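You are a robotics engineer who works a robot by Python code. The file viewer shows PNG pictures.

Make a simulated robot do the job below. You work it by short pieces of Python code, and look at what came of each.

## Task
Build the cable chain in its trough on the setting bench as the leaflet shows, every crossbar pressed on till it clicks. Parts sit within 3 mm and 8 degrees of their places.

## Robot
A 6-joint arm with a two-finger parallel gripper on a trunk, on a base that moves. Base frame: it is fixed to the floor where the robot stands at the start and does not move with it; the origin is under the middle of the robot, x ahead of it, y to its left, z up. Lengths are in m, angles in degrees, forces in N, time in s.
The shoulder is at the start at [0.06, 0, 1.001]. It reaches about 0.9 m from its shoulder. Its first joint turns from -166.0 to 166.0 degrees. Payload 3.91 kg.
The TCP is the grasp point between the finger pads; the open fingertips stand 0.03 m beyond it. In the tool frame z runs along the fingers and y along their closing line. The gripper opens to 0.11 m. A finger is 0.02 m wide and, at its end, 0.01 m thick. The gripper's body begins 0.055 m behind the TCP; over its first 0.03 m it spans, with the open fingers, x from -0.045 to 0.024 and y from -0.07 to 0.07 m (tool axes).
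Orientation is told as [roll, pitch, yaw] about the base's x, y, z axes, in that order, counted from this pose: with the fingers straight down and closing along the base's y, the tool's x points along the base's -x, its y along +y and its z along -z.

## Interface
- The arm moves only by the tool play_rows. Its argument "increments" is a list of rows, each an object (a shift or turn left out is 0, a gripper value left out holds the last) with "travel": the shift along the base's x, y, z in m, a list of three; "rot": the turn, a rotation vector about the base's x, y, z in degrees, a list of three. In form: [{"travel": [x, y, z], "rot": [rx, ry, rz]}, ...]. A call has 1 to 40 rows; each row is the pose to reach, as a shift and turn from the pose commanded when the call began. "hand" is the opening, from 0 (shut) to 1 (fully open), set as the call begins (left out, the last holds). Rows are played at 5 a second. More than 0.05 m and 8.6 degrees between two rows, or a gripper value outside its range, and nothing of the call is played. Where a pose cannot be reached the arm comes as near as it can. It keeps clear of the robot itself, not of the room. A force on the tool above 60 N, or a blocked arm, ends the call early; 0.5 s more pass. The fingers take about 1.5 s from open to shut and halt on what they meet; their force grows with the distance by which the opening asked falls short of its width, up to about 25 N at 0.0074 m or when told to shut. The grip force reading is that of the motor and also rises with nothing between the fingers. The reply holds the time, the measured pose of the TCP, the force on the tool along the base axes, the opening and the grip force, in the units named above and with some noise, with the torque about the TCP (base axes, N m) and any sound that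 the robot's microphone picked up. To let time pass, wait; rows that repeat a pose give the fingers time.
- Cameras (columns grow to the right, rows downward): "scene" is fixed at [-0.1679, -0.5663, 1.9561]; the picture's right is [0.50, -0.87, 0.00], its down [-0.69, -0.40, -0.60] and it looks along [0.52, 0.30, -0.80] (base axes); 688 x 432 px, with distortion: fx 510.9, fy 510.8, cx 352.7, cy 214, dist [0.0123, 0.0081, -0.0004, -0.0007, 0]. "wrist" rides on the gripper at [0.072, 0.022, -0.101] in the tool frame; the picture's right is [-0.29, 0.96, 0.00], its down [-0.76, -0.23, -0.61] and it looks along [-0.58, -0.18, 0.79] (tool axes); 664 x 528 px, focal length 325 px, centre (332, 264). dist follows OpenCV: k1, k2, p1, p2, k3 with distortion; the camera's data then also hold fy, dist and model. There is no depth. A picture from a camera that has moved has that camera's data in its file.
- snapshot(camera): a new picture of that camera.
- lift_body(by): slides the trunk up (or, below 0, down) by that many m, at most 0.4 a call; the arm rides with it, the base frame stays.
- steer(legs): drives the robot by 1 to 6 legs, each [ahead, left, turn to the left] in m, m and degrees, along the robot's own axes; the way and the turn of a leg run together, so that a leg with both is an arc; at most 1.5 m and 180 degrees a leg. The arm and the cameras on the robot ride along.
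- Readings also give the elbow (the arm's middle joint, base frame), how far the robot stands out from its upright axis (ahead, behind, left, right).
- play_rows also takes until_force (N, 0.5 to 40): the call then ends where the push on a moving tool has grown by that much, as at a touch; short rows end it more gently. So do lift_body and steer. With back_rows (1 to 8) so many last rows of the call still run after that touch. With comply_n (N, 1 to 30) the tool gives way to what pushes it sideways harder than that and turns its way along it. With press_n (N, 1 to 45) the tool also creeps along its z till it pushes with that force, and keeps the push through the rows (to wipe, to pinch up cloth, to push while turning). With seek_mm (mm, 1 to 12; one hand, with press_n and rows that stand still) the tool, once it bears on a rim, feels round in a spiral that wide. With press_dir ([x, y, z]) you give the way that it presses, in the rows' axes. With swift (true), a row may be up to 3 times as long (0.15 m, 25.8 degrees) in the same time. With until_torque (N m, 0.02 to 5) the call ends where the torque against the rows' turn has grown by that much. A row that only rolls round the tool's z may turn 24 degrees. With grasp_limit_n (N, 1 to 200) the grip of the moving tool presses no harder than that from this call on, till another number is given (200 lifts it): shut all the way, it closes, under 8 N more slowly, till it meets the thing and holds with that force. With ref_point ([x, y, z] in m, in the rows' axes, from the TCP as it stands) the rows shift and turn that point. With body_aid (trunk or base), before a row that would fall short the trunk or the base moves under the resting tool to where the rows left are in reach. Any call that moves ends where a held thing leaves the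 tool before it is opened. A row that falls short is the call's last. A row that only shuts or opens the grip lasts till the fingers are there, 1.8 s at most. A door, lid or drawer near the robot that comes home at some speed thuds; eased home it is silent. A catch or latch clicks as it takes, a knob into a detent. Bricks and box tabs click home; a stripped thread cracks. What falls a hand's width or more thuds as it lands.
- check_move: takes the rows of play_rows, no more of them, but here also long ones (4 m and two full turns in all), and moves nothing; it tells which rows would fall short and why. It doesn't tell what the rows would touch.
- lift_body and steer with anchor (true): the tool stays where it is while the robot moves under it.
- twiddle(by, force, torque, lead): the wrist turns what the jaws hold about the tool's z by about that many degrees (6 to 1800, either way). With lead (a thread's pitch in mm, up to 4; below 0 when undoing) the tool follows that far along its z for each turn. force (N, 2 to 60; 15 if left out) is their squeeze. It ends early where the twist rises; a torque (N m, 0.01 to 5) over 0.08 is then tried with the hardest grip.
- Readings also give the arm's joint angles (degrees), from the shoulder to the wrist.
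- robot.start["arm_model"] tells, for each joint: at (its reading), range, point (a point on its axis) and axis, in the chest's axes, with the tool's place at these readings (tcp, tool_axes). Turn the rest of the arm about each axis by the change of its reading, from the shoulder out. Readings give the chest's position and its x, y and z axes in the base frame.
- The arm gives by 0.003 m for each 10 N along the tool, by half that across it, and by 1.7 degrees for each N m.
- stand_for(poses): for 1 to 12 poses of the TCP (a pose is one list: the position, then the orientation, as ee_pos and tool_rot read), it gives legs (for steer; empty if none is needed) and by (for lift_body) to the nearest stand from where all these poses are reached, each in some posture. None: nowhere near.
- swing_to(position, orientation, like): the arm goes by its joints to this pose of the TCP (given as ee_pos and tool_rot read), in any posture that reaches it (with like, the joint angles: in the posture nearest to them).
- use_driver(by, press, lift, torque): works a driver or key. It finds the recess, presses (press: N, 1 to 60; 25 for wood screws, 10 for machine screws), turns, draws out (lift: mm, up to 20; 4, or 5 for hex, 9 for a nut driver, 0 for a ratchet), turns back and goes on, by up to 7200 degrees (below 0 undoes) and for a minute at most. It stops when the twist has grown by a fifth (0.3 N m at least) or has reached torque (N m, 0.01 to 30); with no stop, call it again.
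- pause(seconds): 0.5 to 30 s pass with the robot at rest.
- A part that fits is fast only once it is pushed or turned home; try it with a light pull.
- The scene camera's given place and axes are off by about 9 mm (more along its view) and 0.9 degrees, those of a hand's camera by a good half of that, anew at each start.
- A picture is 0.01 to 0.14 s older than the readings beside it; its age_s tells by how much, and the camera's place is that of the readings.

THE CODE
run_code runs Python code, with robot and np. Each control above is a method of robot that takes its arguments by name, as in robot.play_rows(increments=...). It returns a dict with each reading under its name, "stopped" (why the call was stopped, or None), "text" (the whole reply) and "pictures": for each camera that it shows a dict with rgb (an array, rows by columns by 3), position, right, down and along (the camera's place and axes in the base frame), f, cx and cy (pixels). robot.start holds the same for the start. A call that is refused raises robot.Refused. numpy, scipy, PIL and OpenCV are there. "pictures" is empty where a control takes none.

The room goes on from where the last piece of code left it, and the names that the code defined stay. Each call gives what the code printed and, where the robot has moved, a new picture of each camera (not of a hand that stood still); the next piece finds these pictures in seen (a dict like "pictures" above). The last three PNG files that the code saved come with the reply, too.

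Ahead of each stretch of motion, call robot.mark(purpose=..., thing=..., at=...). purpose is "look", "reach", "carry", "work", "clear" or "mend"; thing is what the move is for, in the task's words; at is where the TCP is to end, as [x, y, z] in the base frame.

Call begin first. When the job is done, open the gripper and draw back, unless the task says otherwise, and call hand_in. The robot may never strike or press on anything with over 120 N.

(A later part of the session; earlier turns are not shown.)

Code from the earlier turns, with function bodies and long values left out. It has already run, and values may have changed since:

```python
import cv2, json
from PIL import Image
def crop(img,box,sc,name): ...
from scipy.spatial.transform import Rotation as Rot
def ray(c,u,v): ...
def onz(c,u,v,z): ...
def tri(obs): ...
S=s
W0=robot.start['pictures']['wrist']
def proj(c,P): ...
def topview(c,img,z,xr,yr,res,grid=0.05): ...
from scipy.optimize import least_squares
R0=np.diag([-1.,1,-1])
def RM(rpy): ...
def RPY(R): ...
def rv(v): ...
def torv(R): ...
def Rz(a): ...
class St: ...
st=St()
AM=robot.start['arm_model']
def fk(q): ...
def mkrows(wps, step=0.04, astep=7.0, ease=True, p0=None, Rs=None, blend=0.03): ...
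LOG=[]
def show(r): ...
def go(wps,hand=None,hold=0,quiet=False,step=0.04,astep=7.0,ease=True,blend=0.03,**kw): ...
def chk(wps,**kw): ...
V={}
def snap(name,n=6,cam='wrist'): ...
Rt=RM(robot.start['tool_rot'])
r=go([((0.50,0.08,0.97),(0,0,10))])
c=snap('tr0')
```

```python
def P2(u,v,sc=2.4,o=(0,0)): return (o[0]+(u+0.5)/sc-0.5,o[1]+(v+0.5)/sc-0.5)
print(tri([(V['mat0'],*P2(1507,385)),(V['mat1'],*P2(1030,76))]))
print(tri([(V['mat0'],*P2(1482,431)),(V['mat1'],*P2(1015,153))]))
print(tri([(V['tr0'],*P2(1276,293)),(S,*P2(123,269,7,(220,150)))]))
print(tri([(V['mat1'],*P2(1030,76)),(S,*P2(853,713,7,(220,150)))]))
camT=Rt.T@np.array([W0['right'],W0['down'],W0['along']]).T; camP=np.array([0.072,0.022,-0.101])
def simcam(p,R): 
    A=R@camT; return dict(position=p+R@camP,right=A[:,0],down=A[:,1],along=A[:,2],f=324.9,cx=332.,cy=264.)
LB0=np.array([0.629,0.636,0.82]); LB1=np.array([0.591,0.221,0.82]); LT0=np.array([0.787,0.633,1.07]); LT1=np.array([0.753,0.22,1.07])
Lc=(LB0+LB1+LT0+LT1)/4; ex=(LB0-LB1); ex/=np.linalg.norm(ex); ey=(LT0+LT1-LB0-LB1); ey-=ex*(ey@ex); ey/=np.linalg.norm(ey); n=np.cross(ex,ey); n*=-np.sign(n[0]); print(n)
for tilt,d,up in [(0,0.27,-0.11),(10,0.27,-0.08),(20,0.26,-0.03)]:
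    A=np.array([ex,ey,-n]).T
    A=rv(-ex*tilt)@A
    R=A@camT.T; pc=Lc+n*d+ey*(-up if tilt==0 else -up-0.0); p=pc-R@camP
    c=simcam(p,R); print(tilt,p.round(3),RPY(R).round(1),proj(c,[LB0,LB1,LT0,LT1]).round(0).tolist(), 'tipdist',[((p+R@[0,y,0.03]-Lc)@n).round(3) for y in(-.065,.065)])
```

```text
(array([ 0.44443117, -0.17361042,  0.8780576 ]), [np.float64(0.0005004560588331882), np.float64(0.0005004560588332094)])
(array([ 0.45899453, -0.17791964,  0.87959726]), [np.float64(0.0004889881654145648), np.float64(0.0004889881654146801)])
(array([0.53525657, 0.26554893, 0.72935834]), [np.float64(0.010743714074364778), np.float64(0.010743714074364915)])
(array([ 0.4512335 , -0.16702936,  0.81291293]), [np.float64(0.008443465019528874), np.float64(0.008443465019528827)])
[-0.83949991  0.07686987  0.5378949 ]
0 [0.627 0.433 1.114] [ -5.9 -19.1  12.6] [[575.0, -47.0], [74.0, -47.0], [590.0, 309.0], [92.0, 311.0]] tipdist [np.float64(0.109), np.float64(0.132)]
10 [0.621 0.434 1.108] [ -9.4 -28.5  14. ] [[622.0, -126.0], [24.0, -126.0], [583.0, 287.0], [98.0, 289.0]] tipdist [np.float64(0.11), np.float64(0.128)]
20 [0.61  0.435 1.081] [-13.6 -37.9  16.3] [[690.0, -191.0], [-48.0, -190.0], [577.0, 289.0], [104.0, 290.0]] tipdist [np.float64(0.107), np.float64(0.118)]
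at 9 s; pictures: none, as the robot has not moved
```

```python
zt=0.878
pw=[onz(V['tr0'],*P2(1276,293),zt),onz(V['tr0'],*P2(1354,228),zt),onz(V['tr0'],*P2(1198,645),zt),onz(V['mat1'],*P2(1030,76),zt),onz(V['mat1'],*P2(1002,443),zt),onz(V['mat1'],*P2(972,12),zt),onz(V['mat1'],*P2(958,486),zt),onz(V['tr0'],*P2(150,937),0.874),
    onz(V['mat0'],*P2(420,27),0.874),onz(V['mat0'],*P2(714,222),0.88)]
ps=[P2(123,269,7,(220,150)),P2(75,277,7,(220,150)),P2(275,101,7,(220,150)),P2(853,713,7,(220,150)),P2(999,541,7,(220,150)),P2(862,753,7,(220,150)),P2(1046,541,7,(220,150)),P2(513,66,5,(310,180)),P2(579,901,5,(310,180)),P2(505,720,5,(310,180))]
for a,b in zip(pw,ps): print(a.round(4),(onz(S,*b,a[2])-a).round(4))
def adj(c,x):
    c=dict(c); R=rv(x[3:6]); c['position']=c['position']+x[:3]
    for k in('right','down','along'): c[k]=R@c[k]
    return c
f=lambda x: np.r_[(proj(adj(S,x),pw)-np.array(ps)).ravel()/0.6,x[:3]/0.009,x[3:]/0.9]
o=least_squares(f,np.zeros(6)); print(o.x,o.fun.round(1)); S1=adj(S,o.x)
zb=0.872
LB0=onz(S1,156,107,zb); LB1=onz(S1,251.5,161,zb); wd=np.linalg.norm(LB0-LB1); print(LB0,LB1,wd)
for z in [1.08,1.1,1.12,1.14]:
    a=onz(S1,167.3,13.7,z); b=onz(S1,272.7,62.5,z); print(z,a,b,np.linalg.norm(a-b),(a-LB0)@(LB0-LB1)/wd)
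```

```text
[0.4852 0.1955 0.878 ] [-0.0332 -0.0409 -0.    ]
[0.4732 0.2092 0.878 ] [-0.0338 -0.0409 -0.    ]
[0.5902 0.1973 0.878 ] [-0.0366 -0.0417 -0.    ]
[ 0.444  -0.1733  0.878 ] [-0.027  -0.0246 -0.    ]
[ 0.5342 -0.1841  0.878 ] [-0.0254 -0.0222 -0.    ]
[ 0.4296 -0.1856  0.878 ] [-0.0254 -0.0236 -0.    ]
[ 0.5459 -0.1983  0.878 ] [-0.0285 -0.023  -0.    ]
[ 0.7093 -0.2369  0.874 ] [-0.0305 -0.0306 -0.    ]
[ 0.2861 -0.4781  0.874 ] [-0.0164 -0.0197 -0.    ]
[ 0.345  -0.4146  0.88  ] [-0.0176 -0.0186  0.    ]
[-2.52875981e-03 -1.39090508e-02 -5.59716492e-04  1.72820128e+00
 -8.54186926e-01 -5.74969493e-02] [-0.4 -0.4  0.2 -0.6 -0.5 -0.1  1.  -0.8  1.2  1.6  1.1 -0.1  1.4 -0.
 -3.6 -1.1 -0.7  0.3  0.2  1.1 -0.3 -1.5 -0.1  1.9 -0.9 -0.1]
[0.64155743 0.65033876 0.872     ] [0.5943325  0.22738175 0.872     ] 0.42558527885268665
1.08 [0.84606336 0.7039499  1.08      ] [0.79459663 0.25651657 1.08      ] 0.45038362625524697 0.07597298822471456
1.1 [0.82284359 0.67461581 1.1       ] [0.77255252 0.23740321 1.1       ] 0.4400954959489909 0.044243479481398146
1.12 [0.79962382 0.64528171 1.12      ] [0.75050841 0.21828986 1.12      ] 0.4298073656427351 0.01251397073808192
1.14 [0.77640405 0.61594762 1.14      ] [0.72846429 0.1991765  1.14      ] 0.4195192353364791 -0.019215538005234283
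at 9 s; pictures: none, as the robot has not moved
```

```python
LT0=onz(S1,167.3,13.7,1.128); LT1=onz(S1,272.7,62.5,1.128)
Lc=(LB0+LB1+LT0+LT1)/4; ex=(LB0-LB1); ex/=np.linalg.norm(ex); ey=(LT0+LT1-LB0-LB1); ey-=ex*(ey@ex); ey/=np.linalg.norm(ey); n=np.cross(ex,ey); n*=-np.sign(n[0]); print(Lc,n)
A=np.array([ex,ey,-n]).T; A=rv(-ex*8)@A
R=A@camT.T; pc=Lc+n*0.27+ey*0.05; p=pc-R@camP
c=simcam(p,R); print(p.round(3),RPY(R).round(1),proj(c,[LB0,LB1,LT0,LT1]).round(0).tolist(), 'tipdist',[((p+R@[0,y,0.03]-Lc)@n).round(3) for y in(-.065,.065)])
wp=[((0.53,0.25,1.08),(-4,-12,11)),(p,R)]
chk(wp)
```

```text
[0.69197915 0.43047827 1.        ] [-0.8589102   0.09590094  0.50306687]
[0.6   0.441 1.13 ] [ -9.5 -28.9  12.9] [[621.0, -53.0], [44.0, -53.0], [577.0, 333.0], [85.0, 333.0]] tipdist [np.float64(0.11), np.float64(0.128)]
12 every row is in reach
at 9 s; pictures: scene, wrist
```

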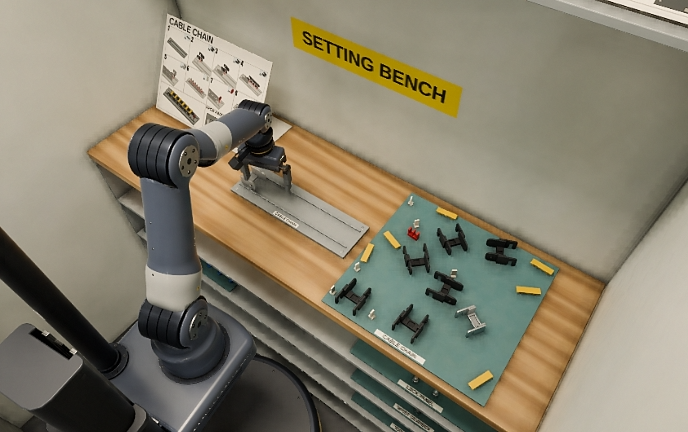

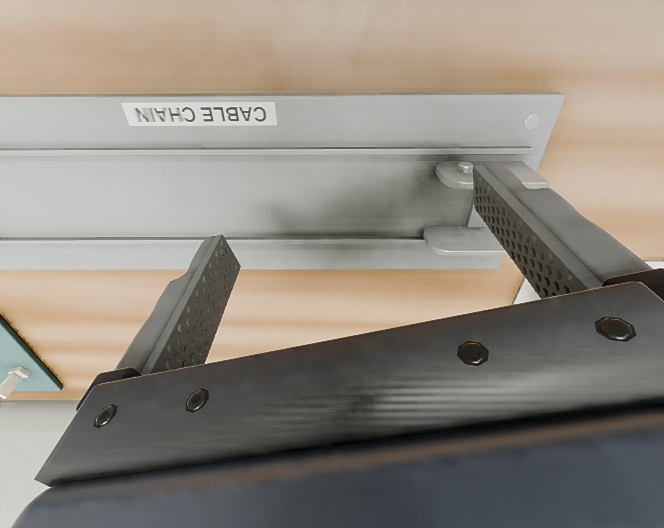

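```python
pc=Lc+n*0.26+ey*0.0-ex*0.02; p=pc-R@camP
robot.mark(purpose='look',thing='leaflet',at=p.round(3).tolist())
r=go([((0.51,0.25,1.05),(-4,-12,11)),(p,R)])
c=snap('lf0',8); crop(c['rgb'][::-1,::-1],(0,168,664,528),2.6,'a.png')
```

```text
t 11.4 pos [0.5824, 0.4256, 1.083] rot [-9.7, -28.7, 12.8] F [-0.4, 0.8, 0.4] M [0.0, 0.02, 0.01] gap 0.1101 grip 0.1 stop None q [-46.1, 51.9, 0.0, 31.0, -24.0, 78.6, 36.7]
   >> joints allow a turn about the tool's z of: [130.0, -200.0]
at 11 s; pictures: scene, wrist, a.png
```

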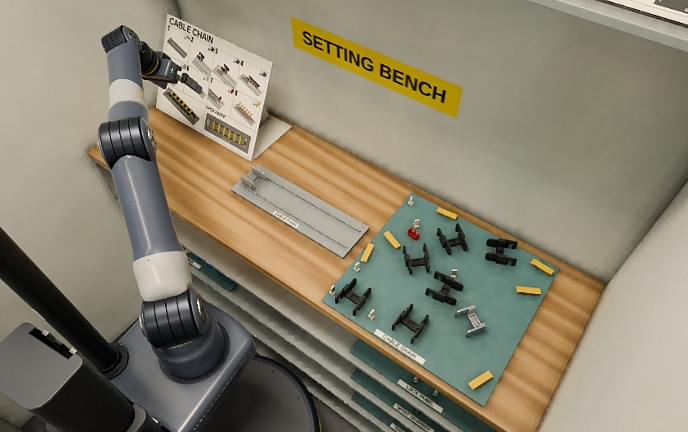

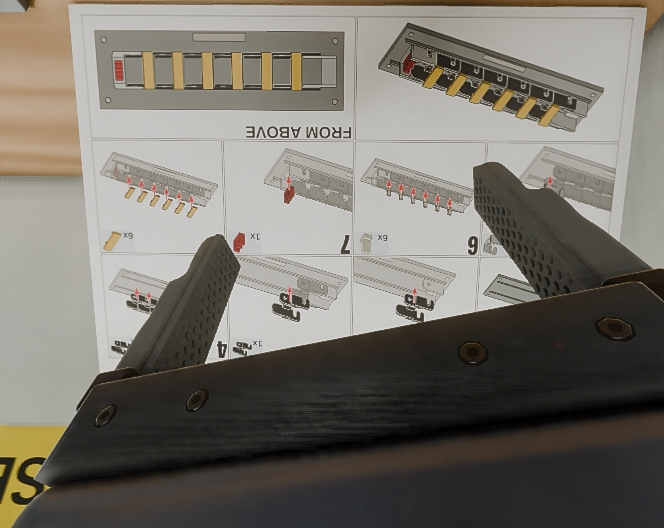

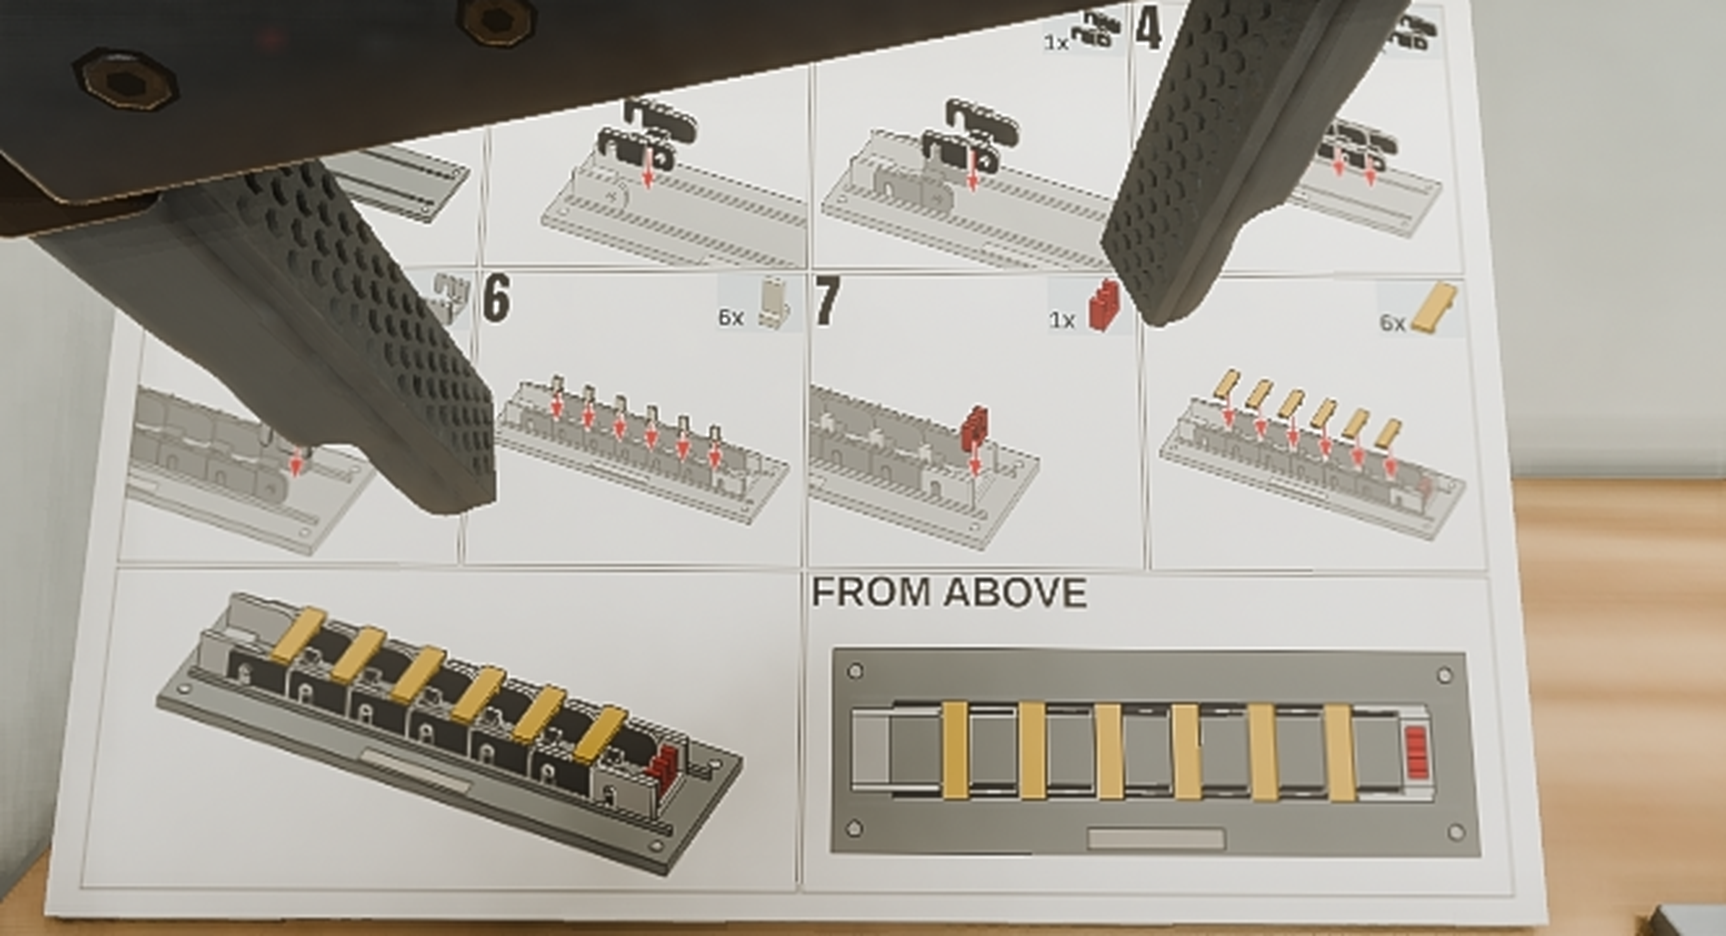

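```python
c=snap('lf0',24); im=c['rgb'][::-1,::-1]
crop(im,(40,380,310,520),6,'a.png')
crop(im,(175,265,440,390),6,'b.png')
crop(im,(310,400,580,510),6,'c.png')
```

```text
at 11 s; pictures: a.png, b.png, c.png
```

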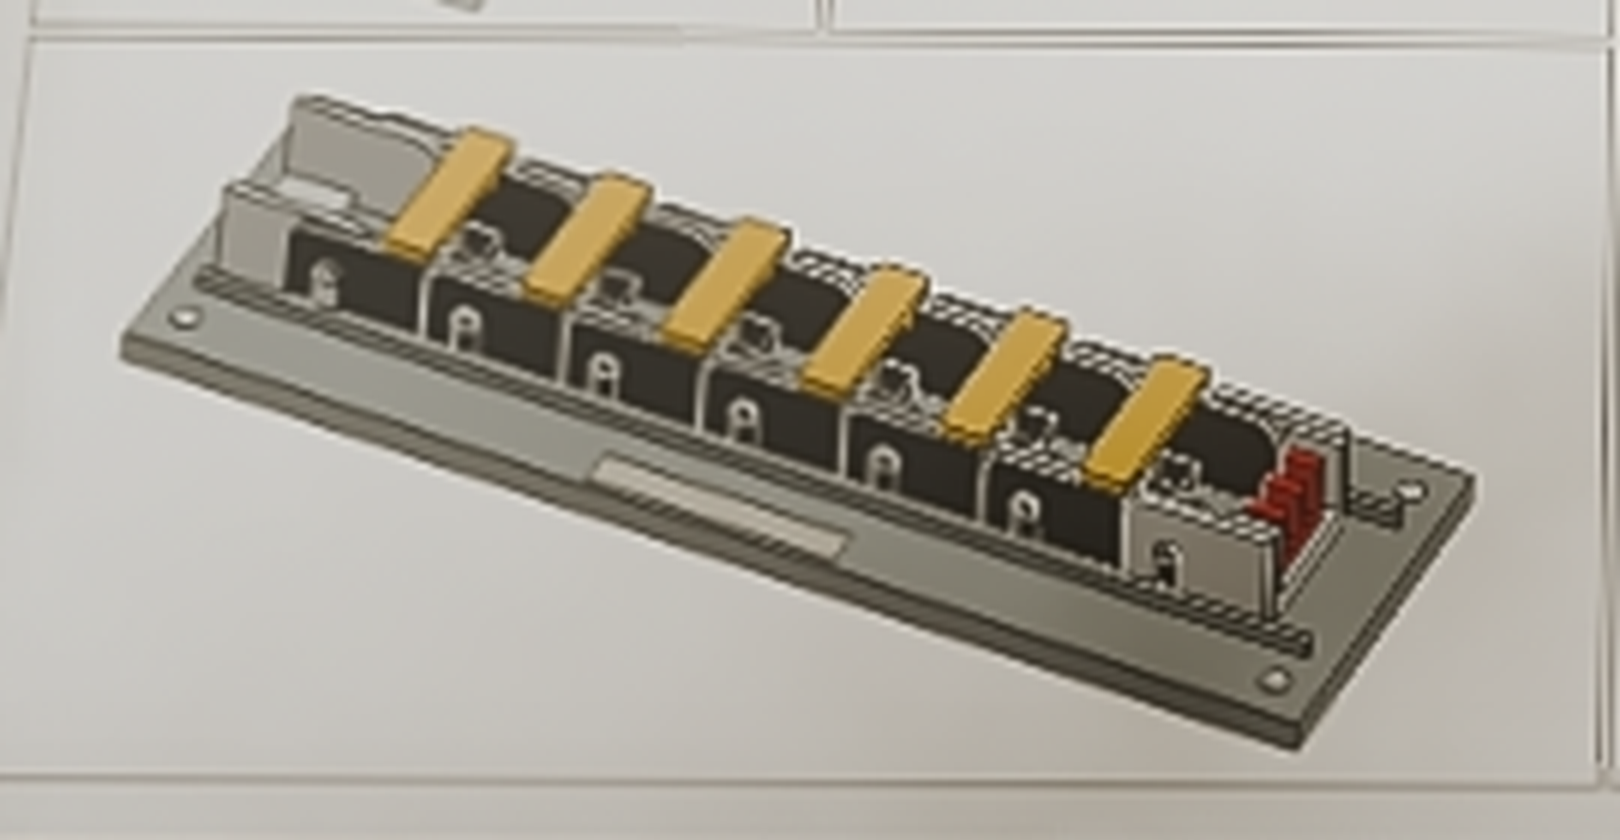

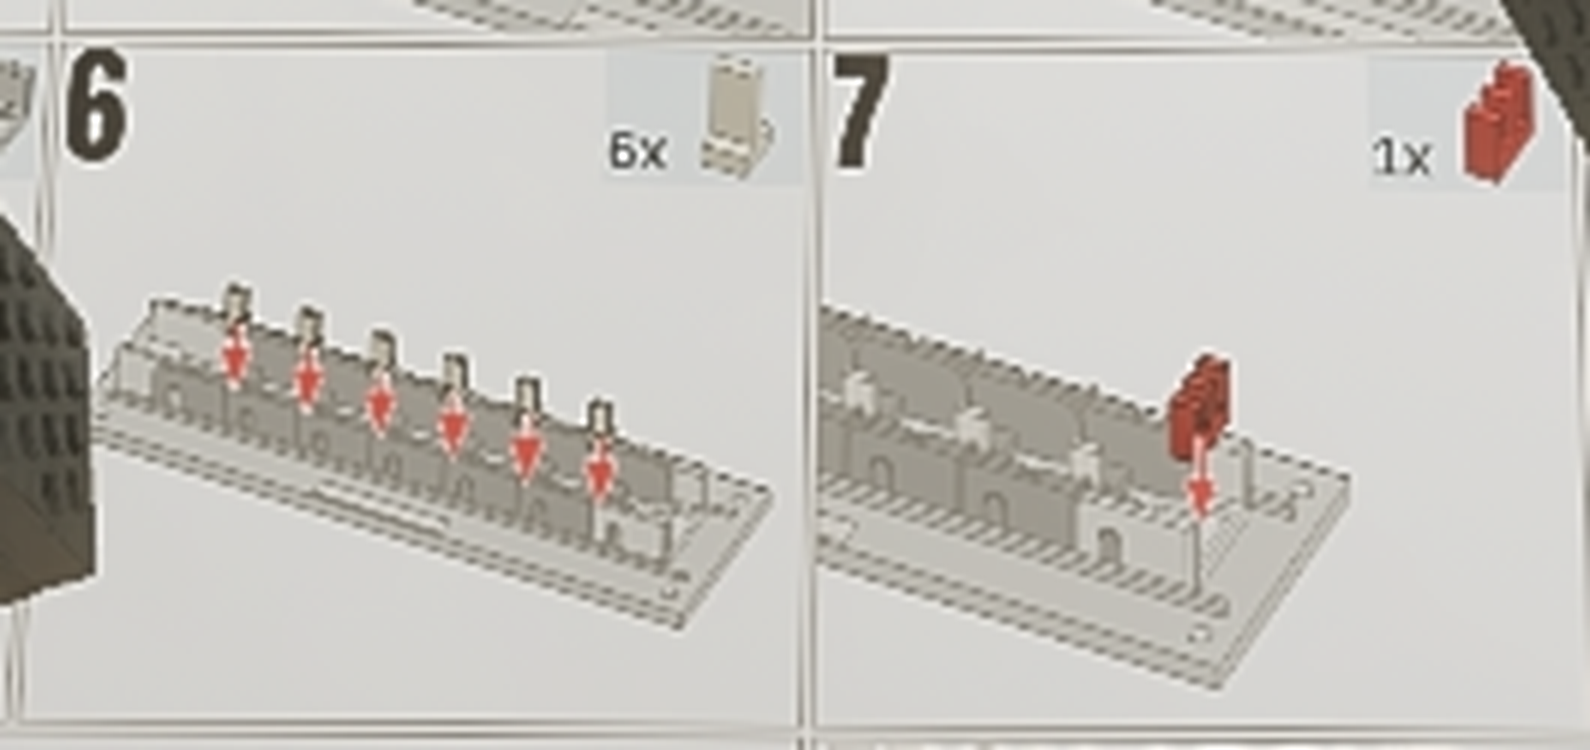

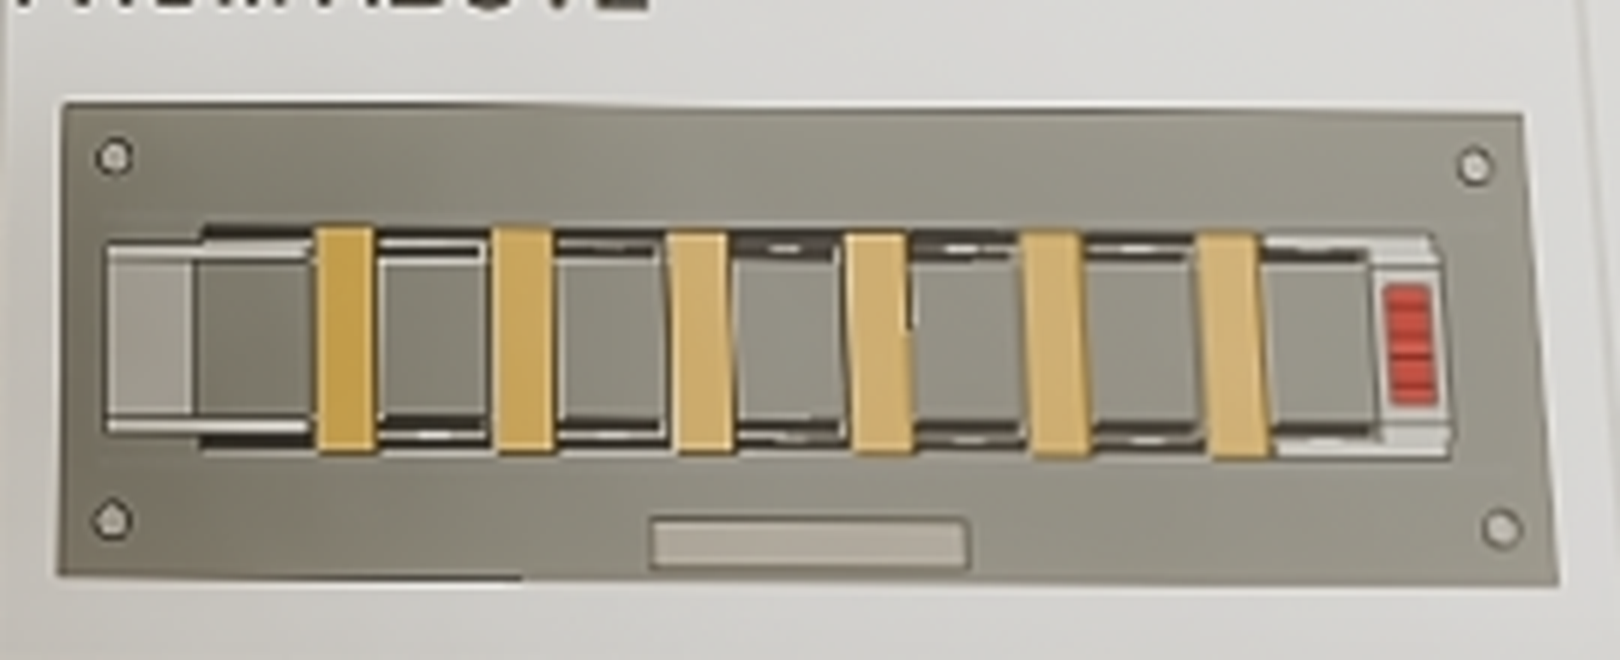

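```python
rs=[robot.snapshot(camera='wrist')['pictures']['wrist'] for i in range(6)]
for c in rs: print(c['position'],c['along'],c['age_s'])
print(st.p,RPY(st.R))
Rs=[RM(l['tool_rot']) for l in LOG]
for l,nm in zip(LOG,['mat0','mat1','tr0','lf0']):
    c=V[nm]; R_=RM(l['tool_rot']); A=np.array([c['right'],c['down'],c['along']]).T
    print(nm,(R_.T@(c['position']-l['ee_pos'])).round(4),torv((R_.T@A)@camT.T).round(2), (fk(l['joint angles'])[0]@np.array(l['chest axes'])+l['chest position']-l['ee_pos']).round(4), l['chest position'], l['robot x, y, heading'])
im=V['lf0']['rgb'][::-1,::-1]
src=np.float32([P2(63,102,6,(310,400)),P2(1523,114,6,(310,400)),P2(1559,585,6,(310,400)),P2(58,574,6,(310,400))])
L_,W_=397,120
dst=np.float32([[0,0],[L_,0],[L_,W_],[0,W_]])*4+20
o=cv2.warpPerspective(np.ascontiguousarray(im),cv2.getPerspectiveTransform(src,dst),(L_*4+40,W_*4+40),flags=cv2.INTER_CUBIC)
Image.fromarray(o).save('a.png')
crop(V['mat1']['rgb'],(90,120,270,270),7,'b.png')
crop(V['mat0']['rgb'],(220,0,664,170),3.7,'c.png')
```

```text
[0.469  0.4406 1.1311] [ 0.9188 -0.1039 -0.3809] 0.076
[0.469  0.4406 1.1311] [ 0.9188 -0.1039 -0.3809] 0.076
[0.469  0.4406 1.1311] [ 0.9188 -0.1039 -0.3809] 0.076
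[0.469  0.4406 1.1311] [ 0.9188 -0.1039 -0.3809] 0.076
[0.469  0.4406 1.1311] [ 0.9188 -0.1039 -0.3809] 0.076
[0.469  0.4406 1.1311] [ 0.9188 -0.1039 -0.3809] 0.076
[0.58163046 0.42254831 1.08150698] [ -9.52890627 -28.85823066  12.92178318]
mat0 [ 0.0718  0.022  -0.1007] [-0.2   0.18  0.1 ] [-0.0004  0.0006 -0.0003] [0.0006, -0.0006, 0.9998] [0.0017, -0.001, -0.1]
mat1 [ 0.0723  0.0211 -0.1014] [-0.18  0.09  0.03] [ 0.0007  0.0003 -0.0006] [0.0009, -0.0003, 0.9998] [0.0017, -0.001, -0.1]
tr0 [ 0.0705  0.0204 -0.1017] [-0.01  0.06  0.07] [ 0.0014 -0.001   0.0007] [-0.0, 0.0004, 1.0004] [0.0017, -0.001, -0.1]
lf0 [ 0.071   0.0234 -0.0991] [-0.27  0.01  0.02] [ 0.0006  0.0019 -0.001 ] [0.0002, 0.0024, 1.0006] [0.0017, -0.001, -0.1]
at 11 s; pictures: a.png, b.png, c.png
```

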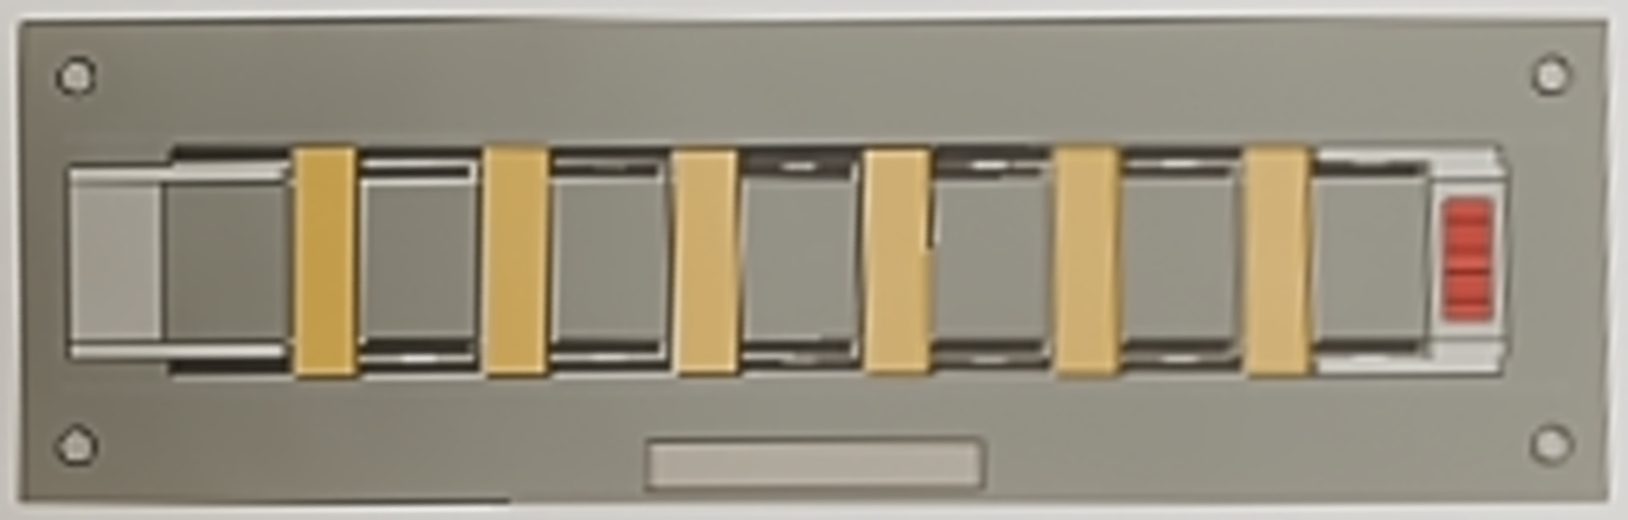

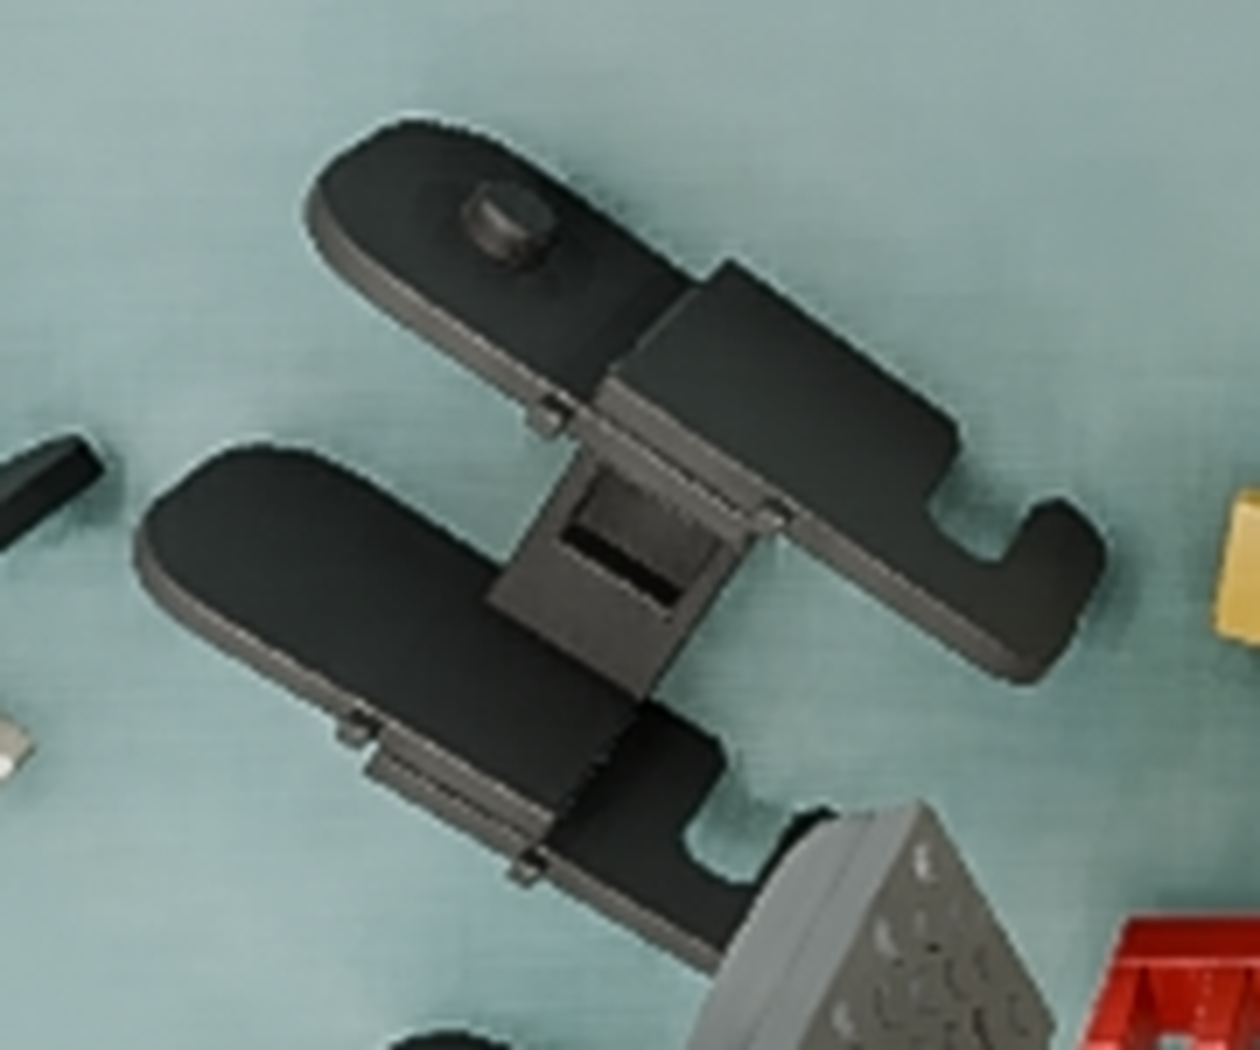

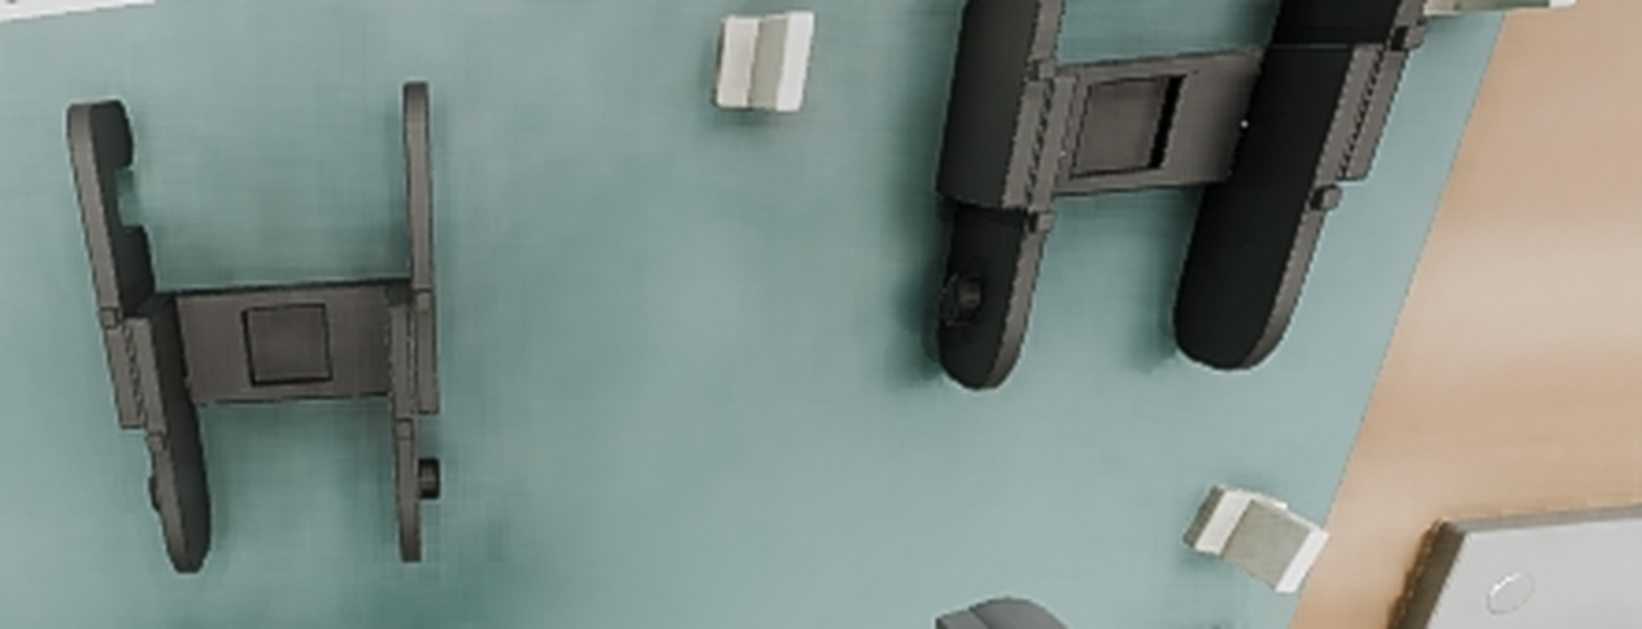

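```python
Savg2=snap('scene1',10,'scene')['rgb']
Image.fromarray(topview(S1,Savg2,0.882,(0.24,0.78),(-0.75,0.25),0.000625,0.05)).save('a.png')
ct=dict(position=camP,right=camT[:,0],down=camT[:,1],along=camT[:,2],f=324.9,cx=332.,cy=264.)
pts=[[sx*0.01,sy*(0.055+t),0.03] for sy in(-1,1) for sx in(-1,1) for t in (0,0.01)]
for p_,uv in zip(pts,proj(ct,pts)): print(p_,uv.round(1))
im=V['tr0']['rgb']
im=V['mat1']['rgb']
A_=Image.fromarray(im).crop((130,220,260,380)).resize((780,960),Image.LANCZOS); B_=Image.fromarray(im).crop((460,150,590,310)).resize((780,960),Image.LANCZOS)
Image.fromarray(np.hstack([np.array(A_),np.array(B_)])).save('b.png')
```

```text
[-0.01, -0.055, 0.03] [234.  264.1]
[-0.01, -0.065, 0.03] [216.4 268.6]
[0.01, -0.055, 0.03] [214.4 232. ]
[0.01, -0.065, 0.03] [195.7 237.2]
[-0.01, 0.055, 0.03] [455.5 208.1]
[-0.01, 0.065, 0.03] [478.6 202.2]
[0.01, 0.055, 0.03] [452.3 166.4]
[0.01, 0.065, 0.03] [477.3 159.5]
at 11 s; pictures: a.png, b.png
```

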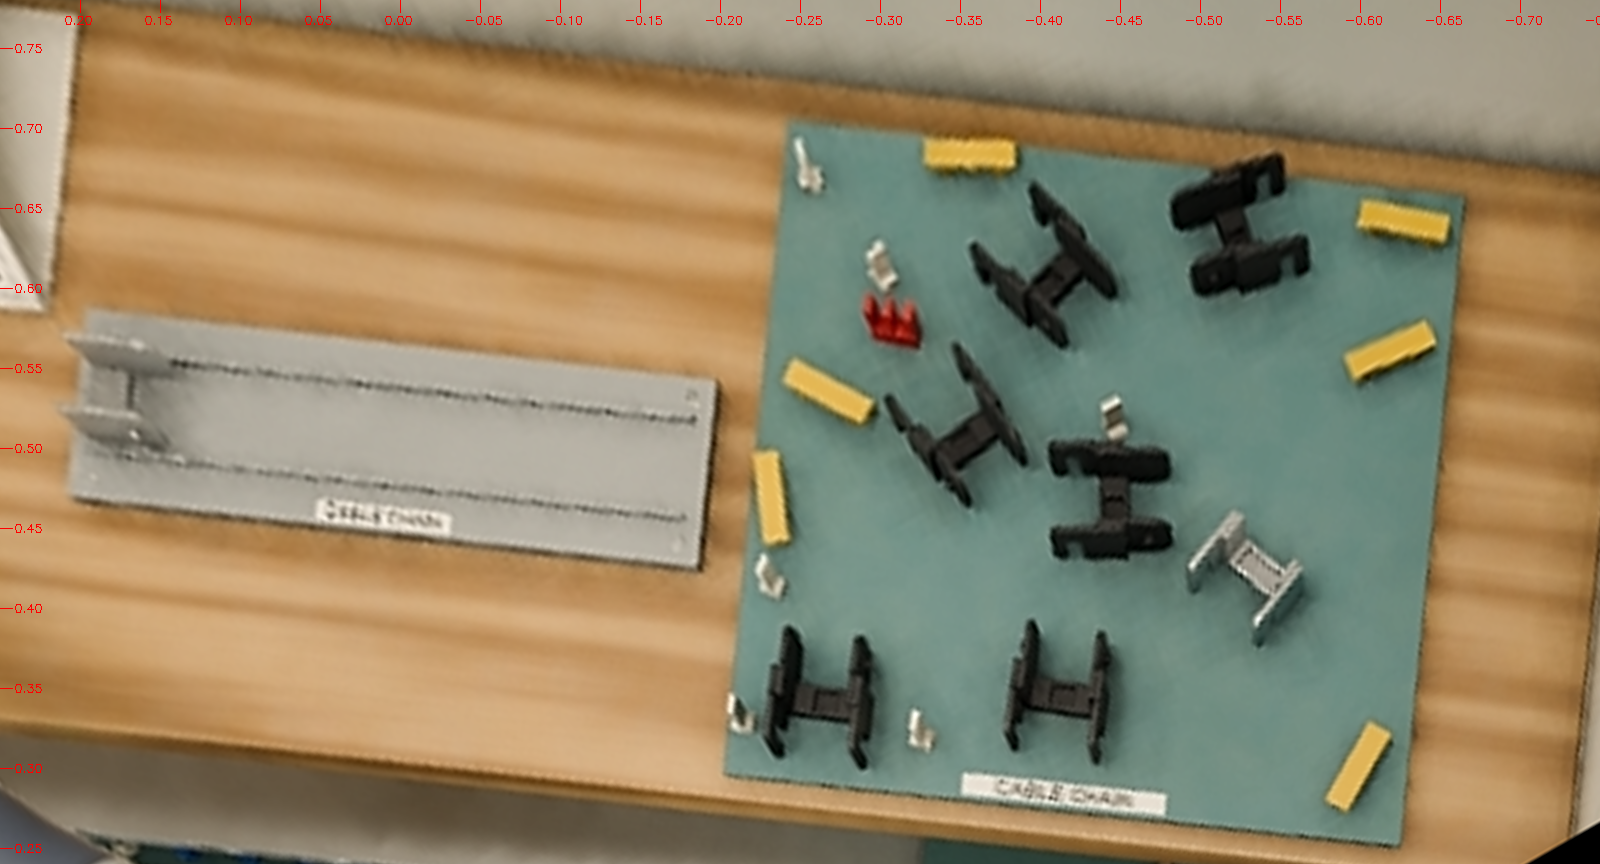

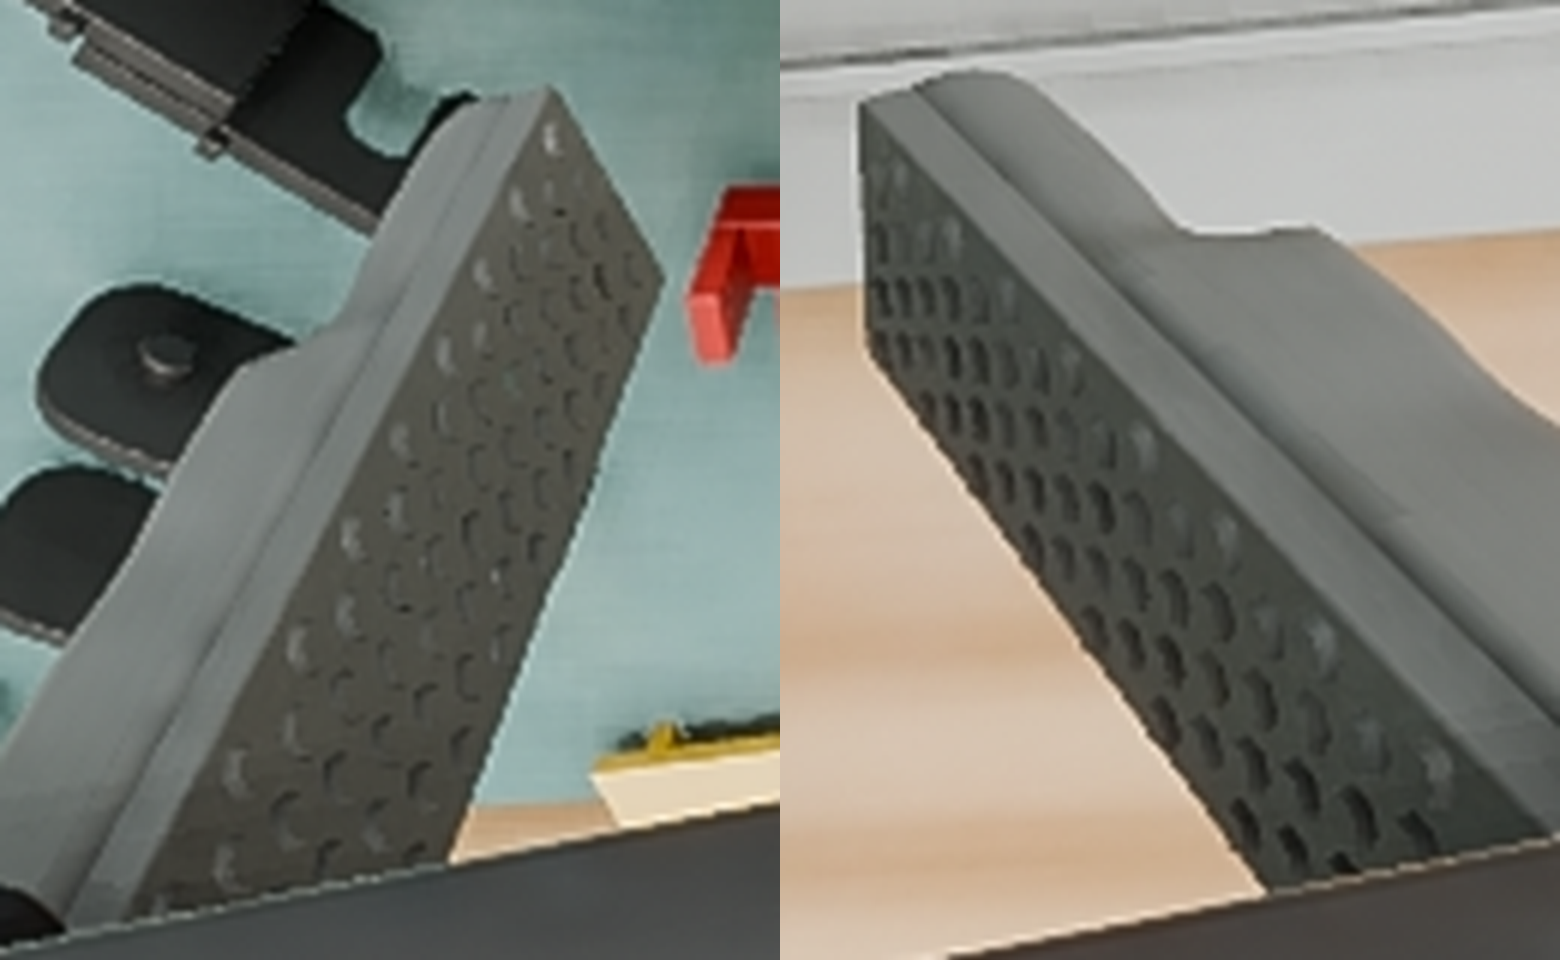

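```python
for q4 in [2,10,20,30,40,50]:
    p_,R_,pts=fk([0,50,0,q4,0,60,0]); print(q4,np.linalg.norm(pts[5]-pts[1]).round(4))
for uv in [(272,177),(330,168),(410,155)]: print('plinth',onz(W0,*uv,0.0).round(3))
for uv in [(385,100),(420,145),(460,158),(500,156)]: print('base',onz(W0,*uv,0.15).round(3), np.linalg.norm(onz(W0,*uv,0.15)[:2]))
# shelves: front edges in both cameras
crop(Savg2,(90,160,400,432),4,'a.png')
print(tri([(S1,310+528/5,180+995/5),(W0,349,286)]),tri([(S1,*P2(102,106,5,(330,330))),(W0,*P2(753,323,3,(180,150)))]),tri([(S1,*P2(104,238,5,(330,330))),(W0,*P2(702,194,3,(180,150)))]),tri([(S1,*P2(106,344,5,(330,330))),(W0,*P2(665,104,3,(180,150)))]))
for z,uv in [(0.70,(700,305)),(0.5,(700,171)),(0.3,(665,85))]: print(onz(W0,*P2(*uv,3,(180,150)),z))
```

```text
2 0.6989
10 0.6921
20 0.679
30 0.6607
40 0.6374
50 0.6092
plinth [ 0.254 -0.729  0.   ]
plinth [ 0.286 -0.501  0.   ]
plinth [ 0.325 -0.2    0.   ]
base [ 0.08  -0.266  0.15 ] 0.27751461931287624
base [ 0.242 -0.184  0.15 ] 0.3040573839384827
base [ 0.323 -0.063  0.15 ] 0.3290693255057835
base [0.354 0.063 0.15 ] 0.3598554195313806
(array([ 0.31560917, -0.46025015,  0.66502665]), [np.float64(0.001649903771376108), np.float64(0.0016499037713761124)]) (array([ 0.30827337, -0.27105468,  0.64006004]), [np.float64(0.0024550697207841887), np.float64(0.00245506972078419)]) (array([ 0.30367941, -0.27052352,  0.45591668]), [np.float64(0.0030987566951975443), np.float64(0.0030987566951976384)]) (array([ 0.29922139, -0.2707016 ,  0.27685693]), [np.float64(0.004648365217084611), np.float64(0.004648365217084624)])
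[ 0.23399836 -0.31320901  0.7       ]
[ 0.25376063 -0.27679361  0.5       ]
[ 0.26570176 -0.27356038  0.3       ]
at 11 s; pictures: a.png
```

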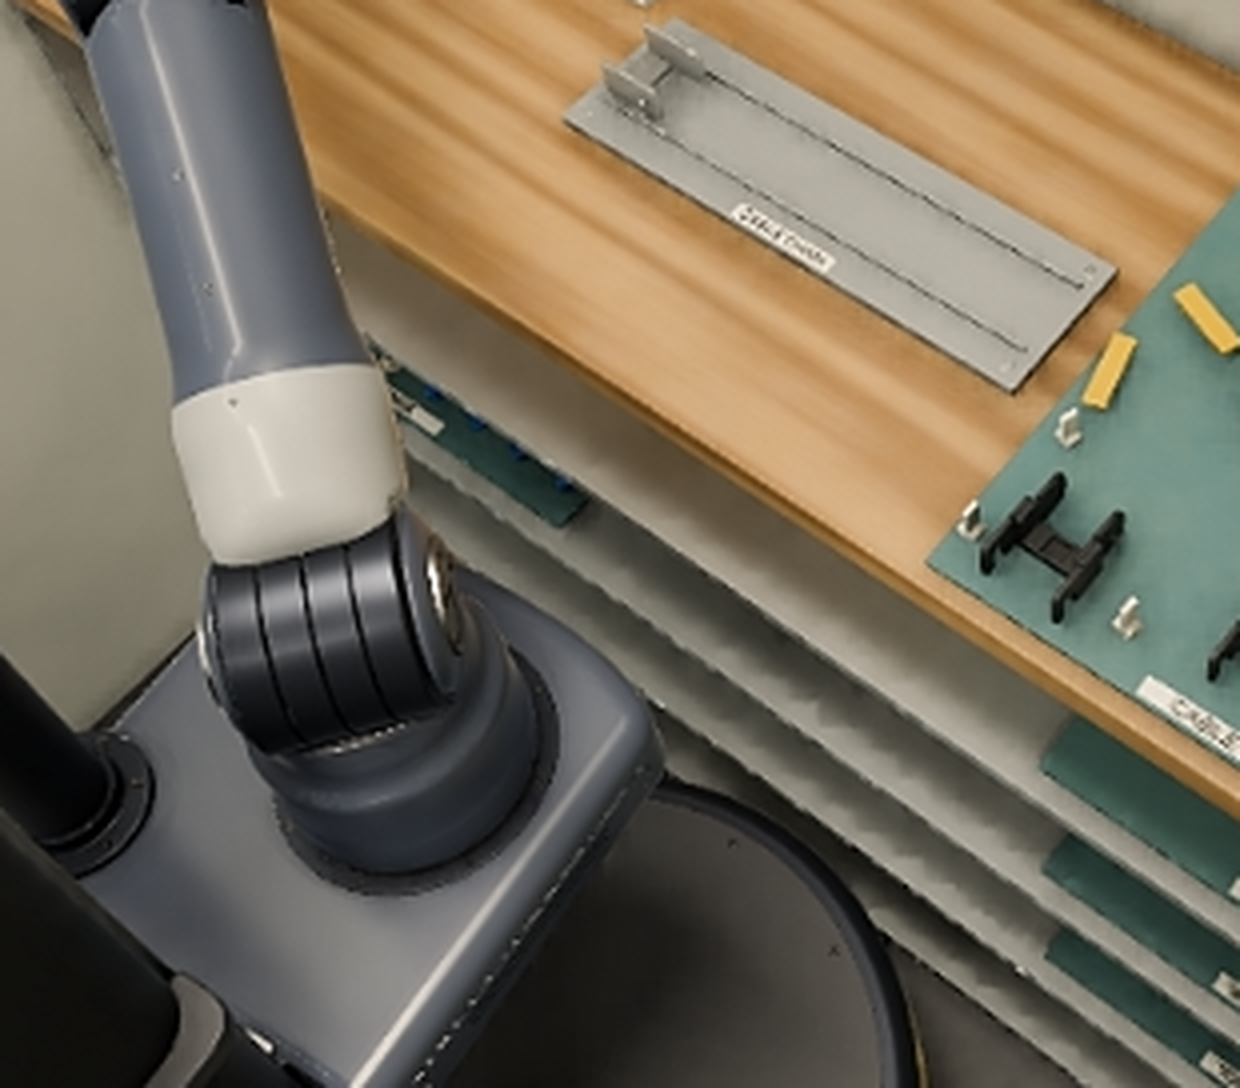

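```python
robot.mark(purpose='reach',thing='first link, passing over the trough',at=[0.53,0.10,0.975])
wp=[((0.51,0.29,1.04),(-3,-10,-35)),((0.53,0.10,0.975),(0,0,-96.4))]
chk(wp)
r=go(wp,hand=0.70)
c=snap('tr1'); crop(c['rgb'],(0,0,664,400),2.4,'a.png')
def tcp_of(c):
    A=np.array([c['right'],c['down'],c['along']]).T; R=A@camT.T; return c['position']-R@camP,R
p_,R_=tcp_of(c); print(p_,RPY(R_))
```

```text
18 every row is in reach
t 15.4 pos [0.5308, 0.1007, 0.9738] rot [0.0, 0.3, -96.4] F [-0.2, 0.9, 0.3] M [-0.01, 0.02, -0.04] gap 0.077 grip 0.1 stop None q [-11.9, 33.2, 0.0, 76.6, 0.3, 70.1, 108.2]
   >> joints allow a turn about the tool's z of: [60.0, -280.0]
[0.53070363 0.10087192 0.97395676] [-8.45116588e-03  2.84352285e-01 -9.65248660e+01]
at 15 s; pictures: scene, wrist, a.png
```

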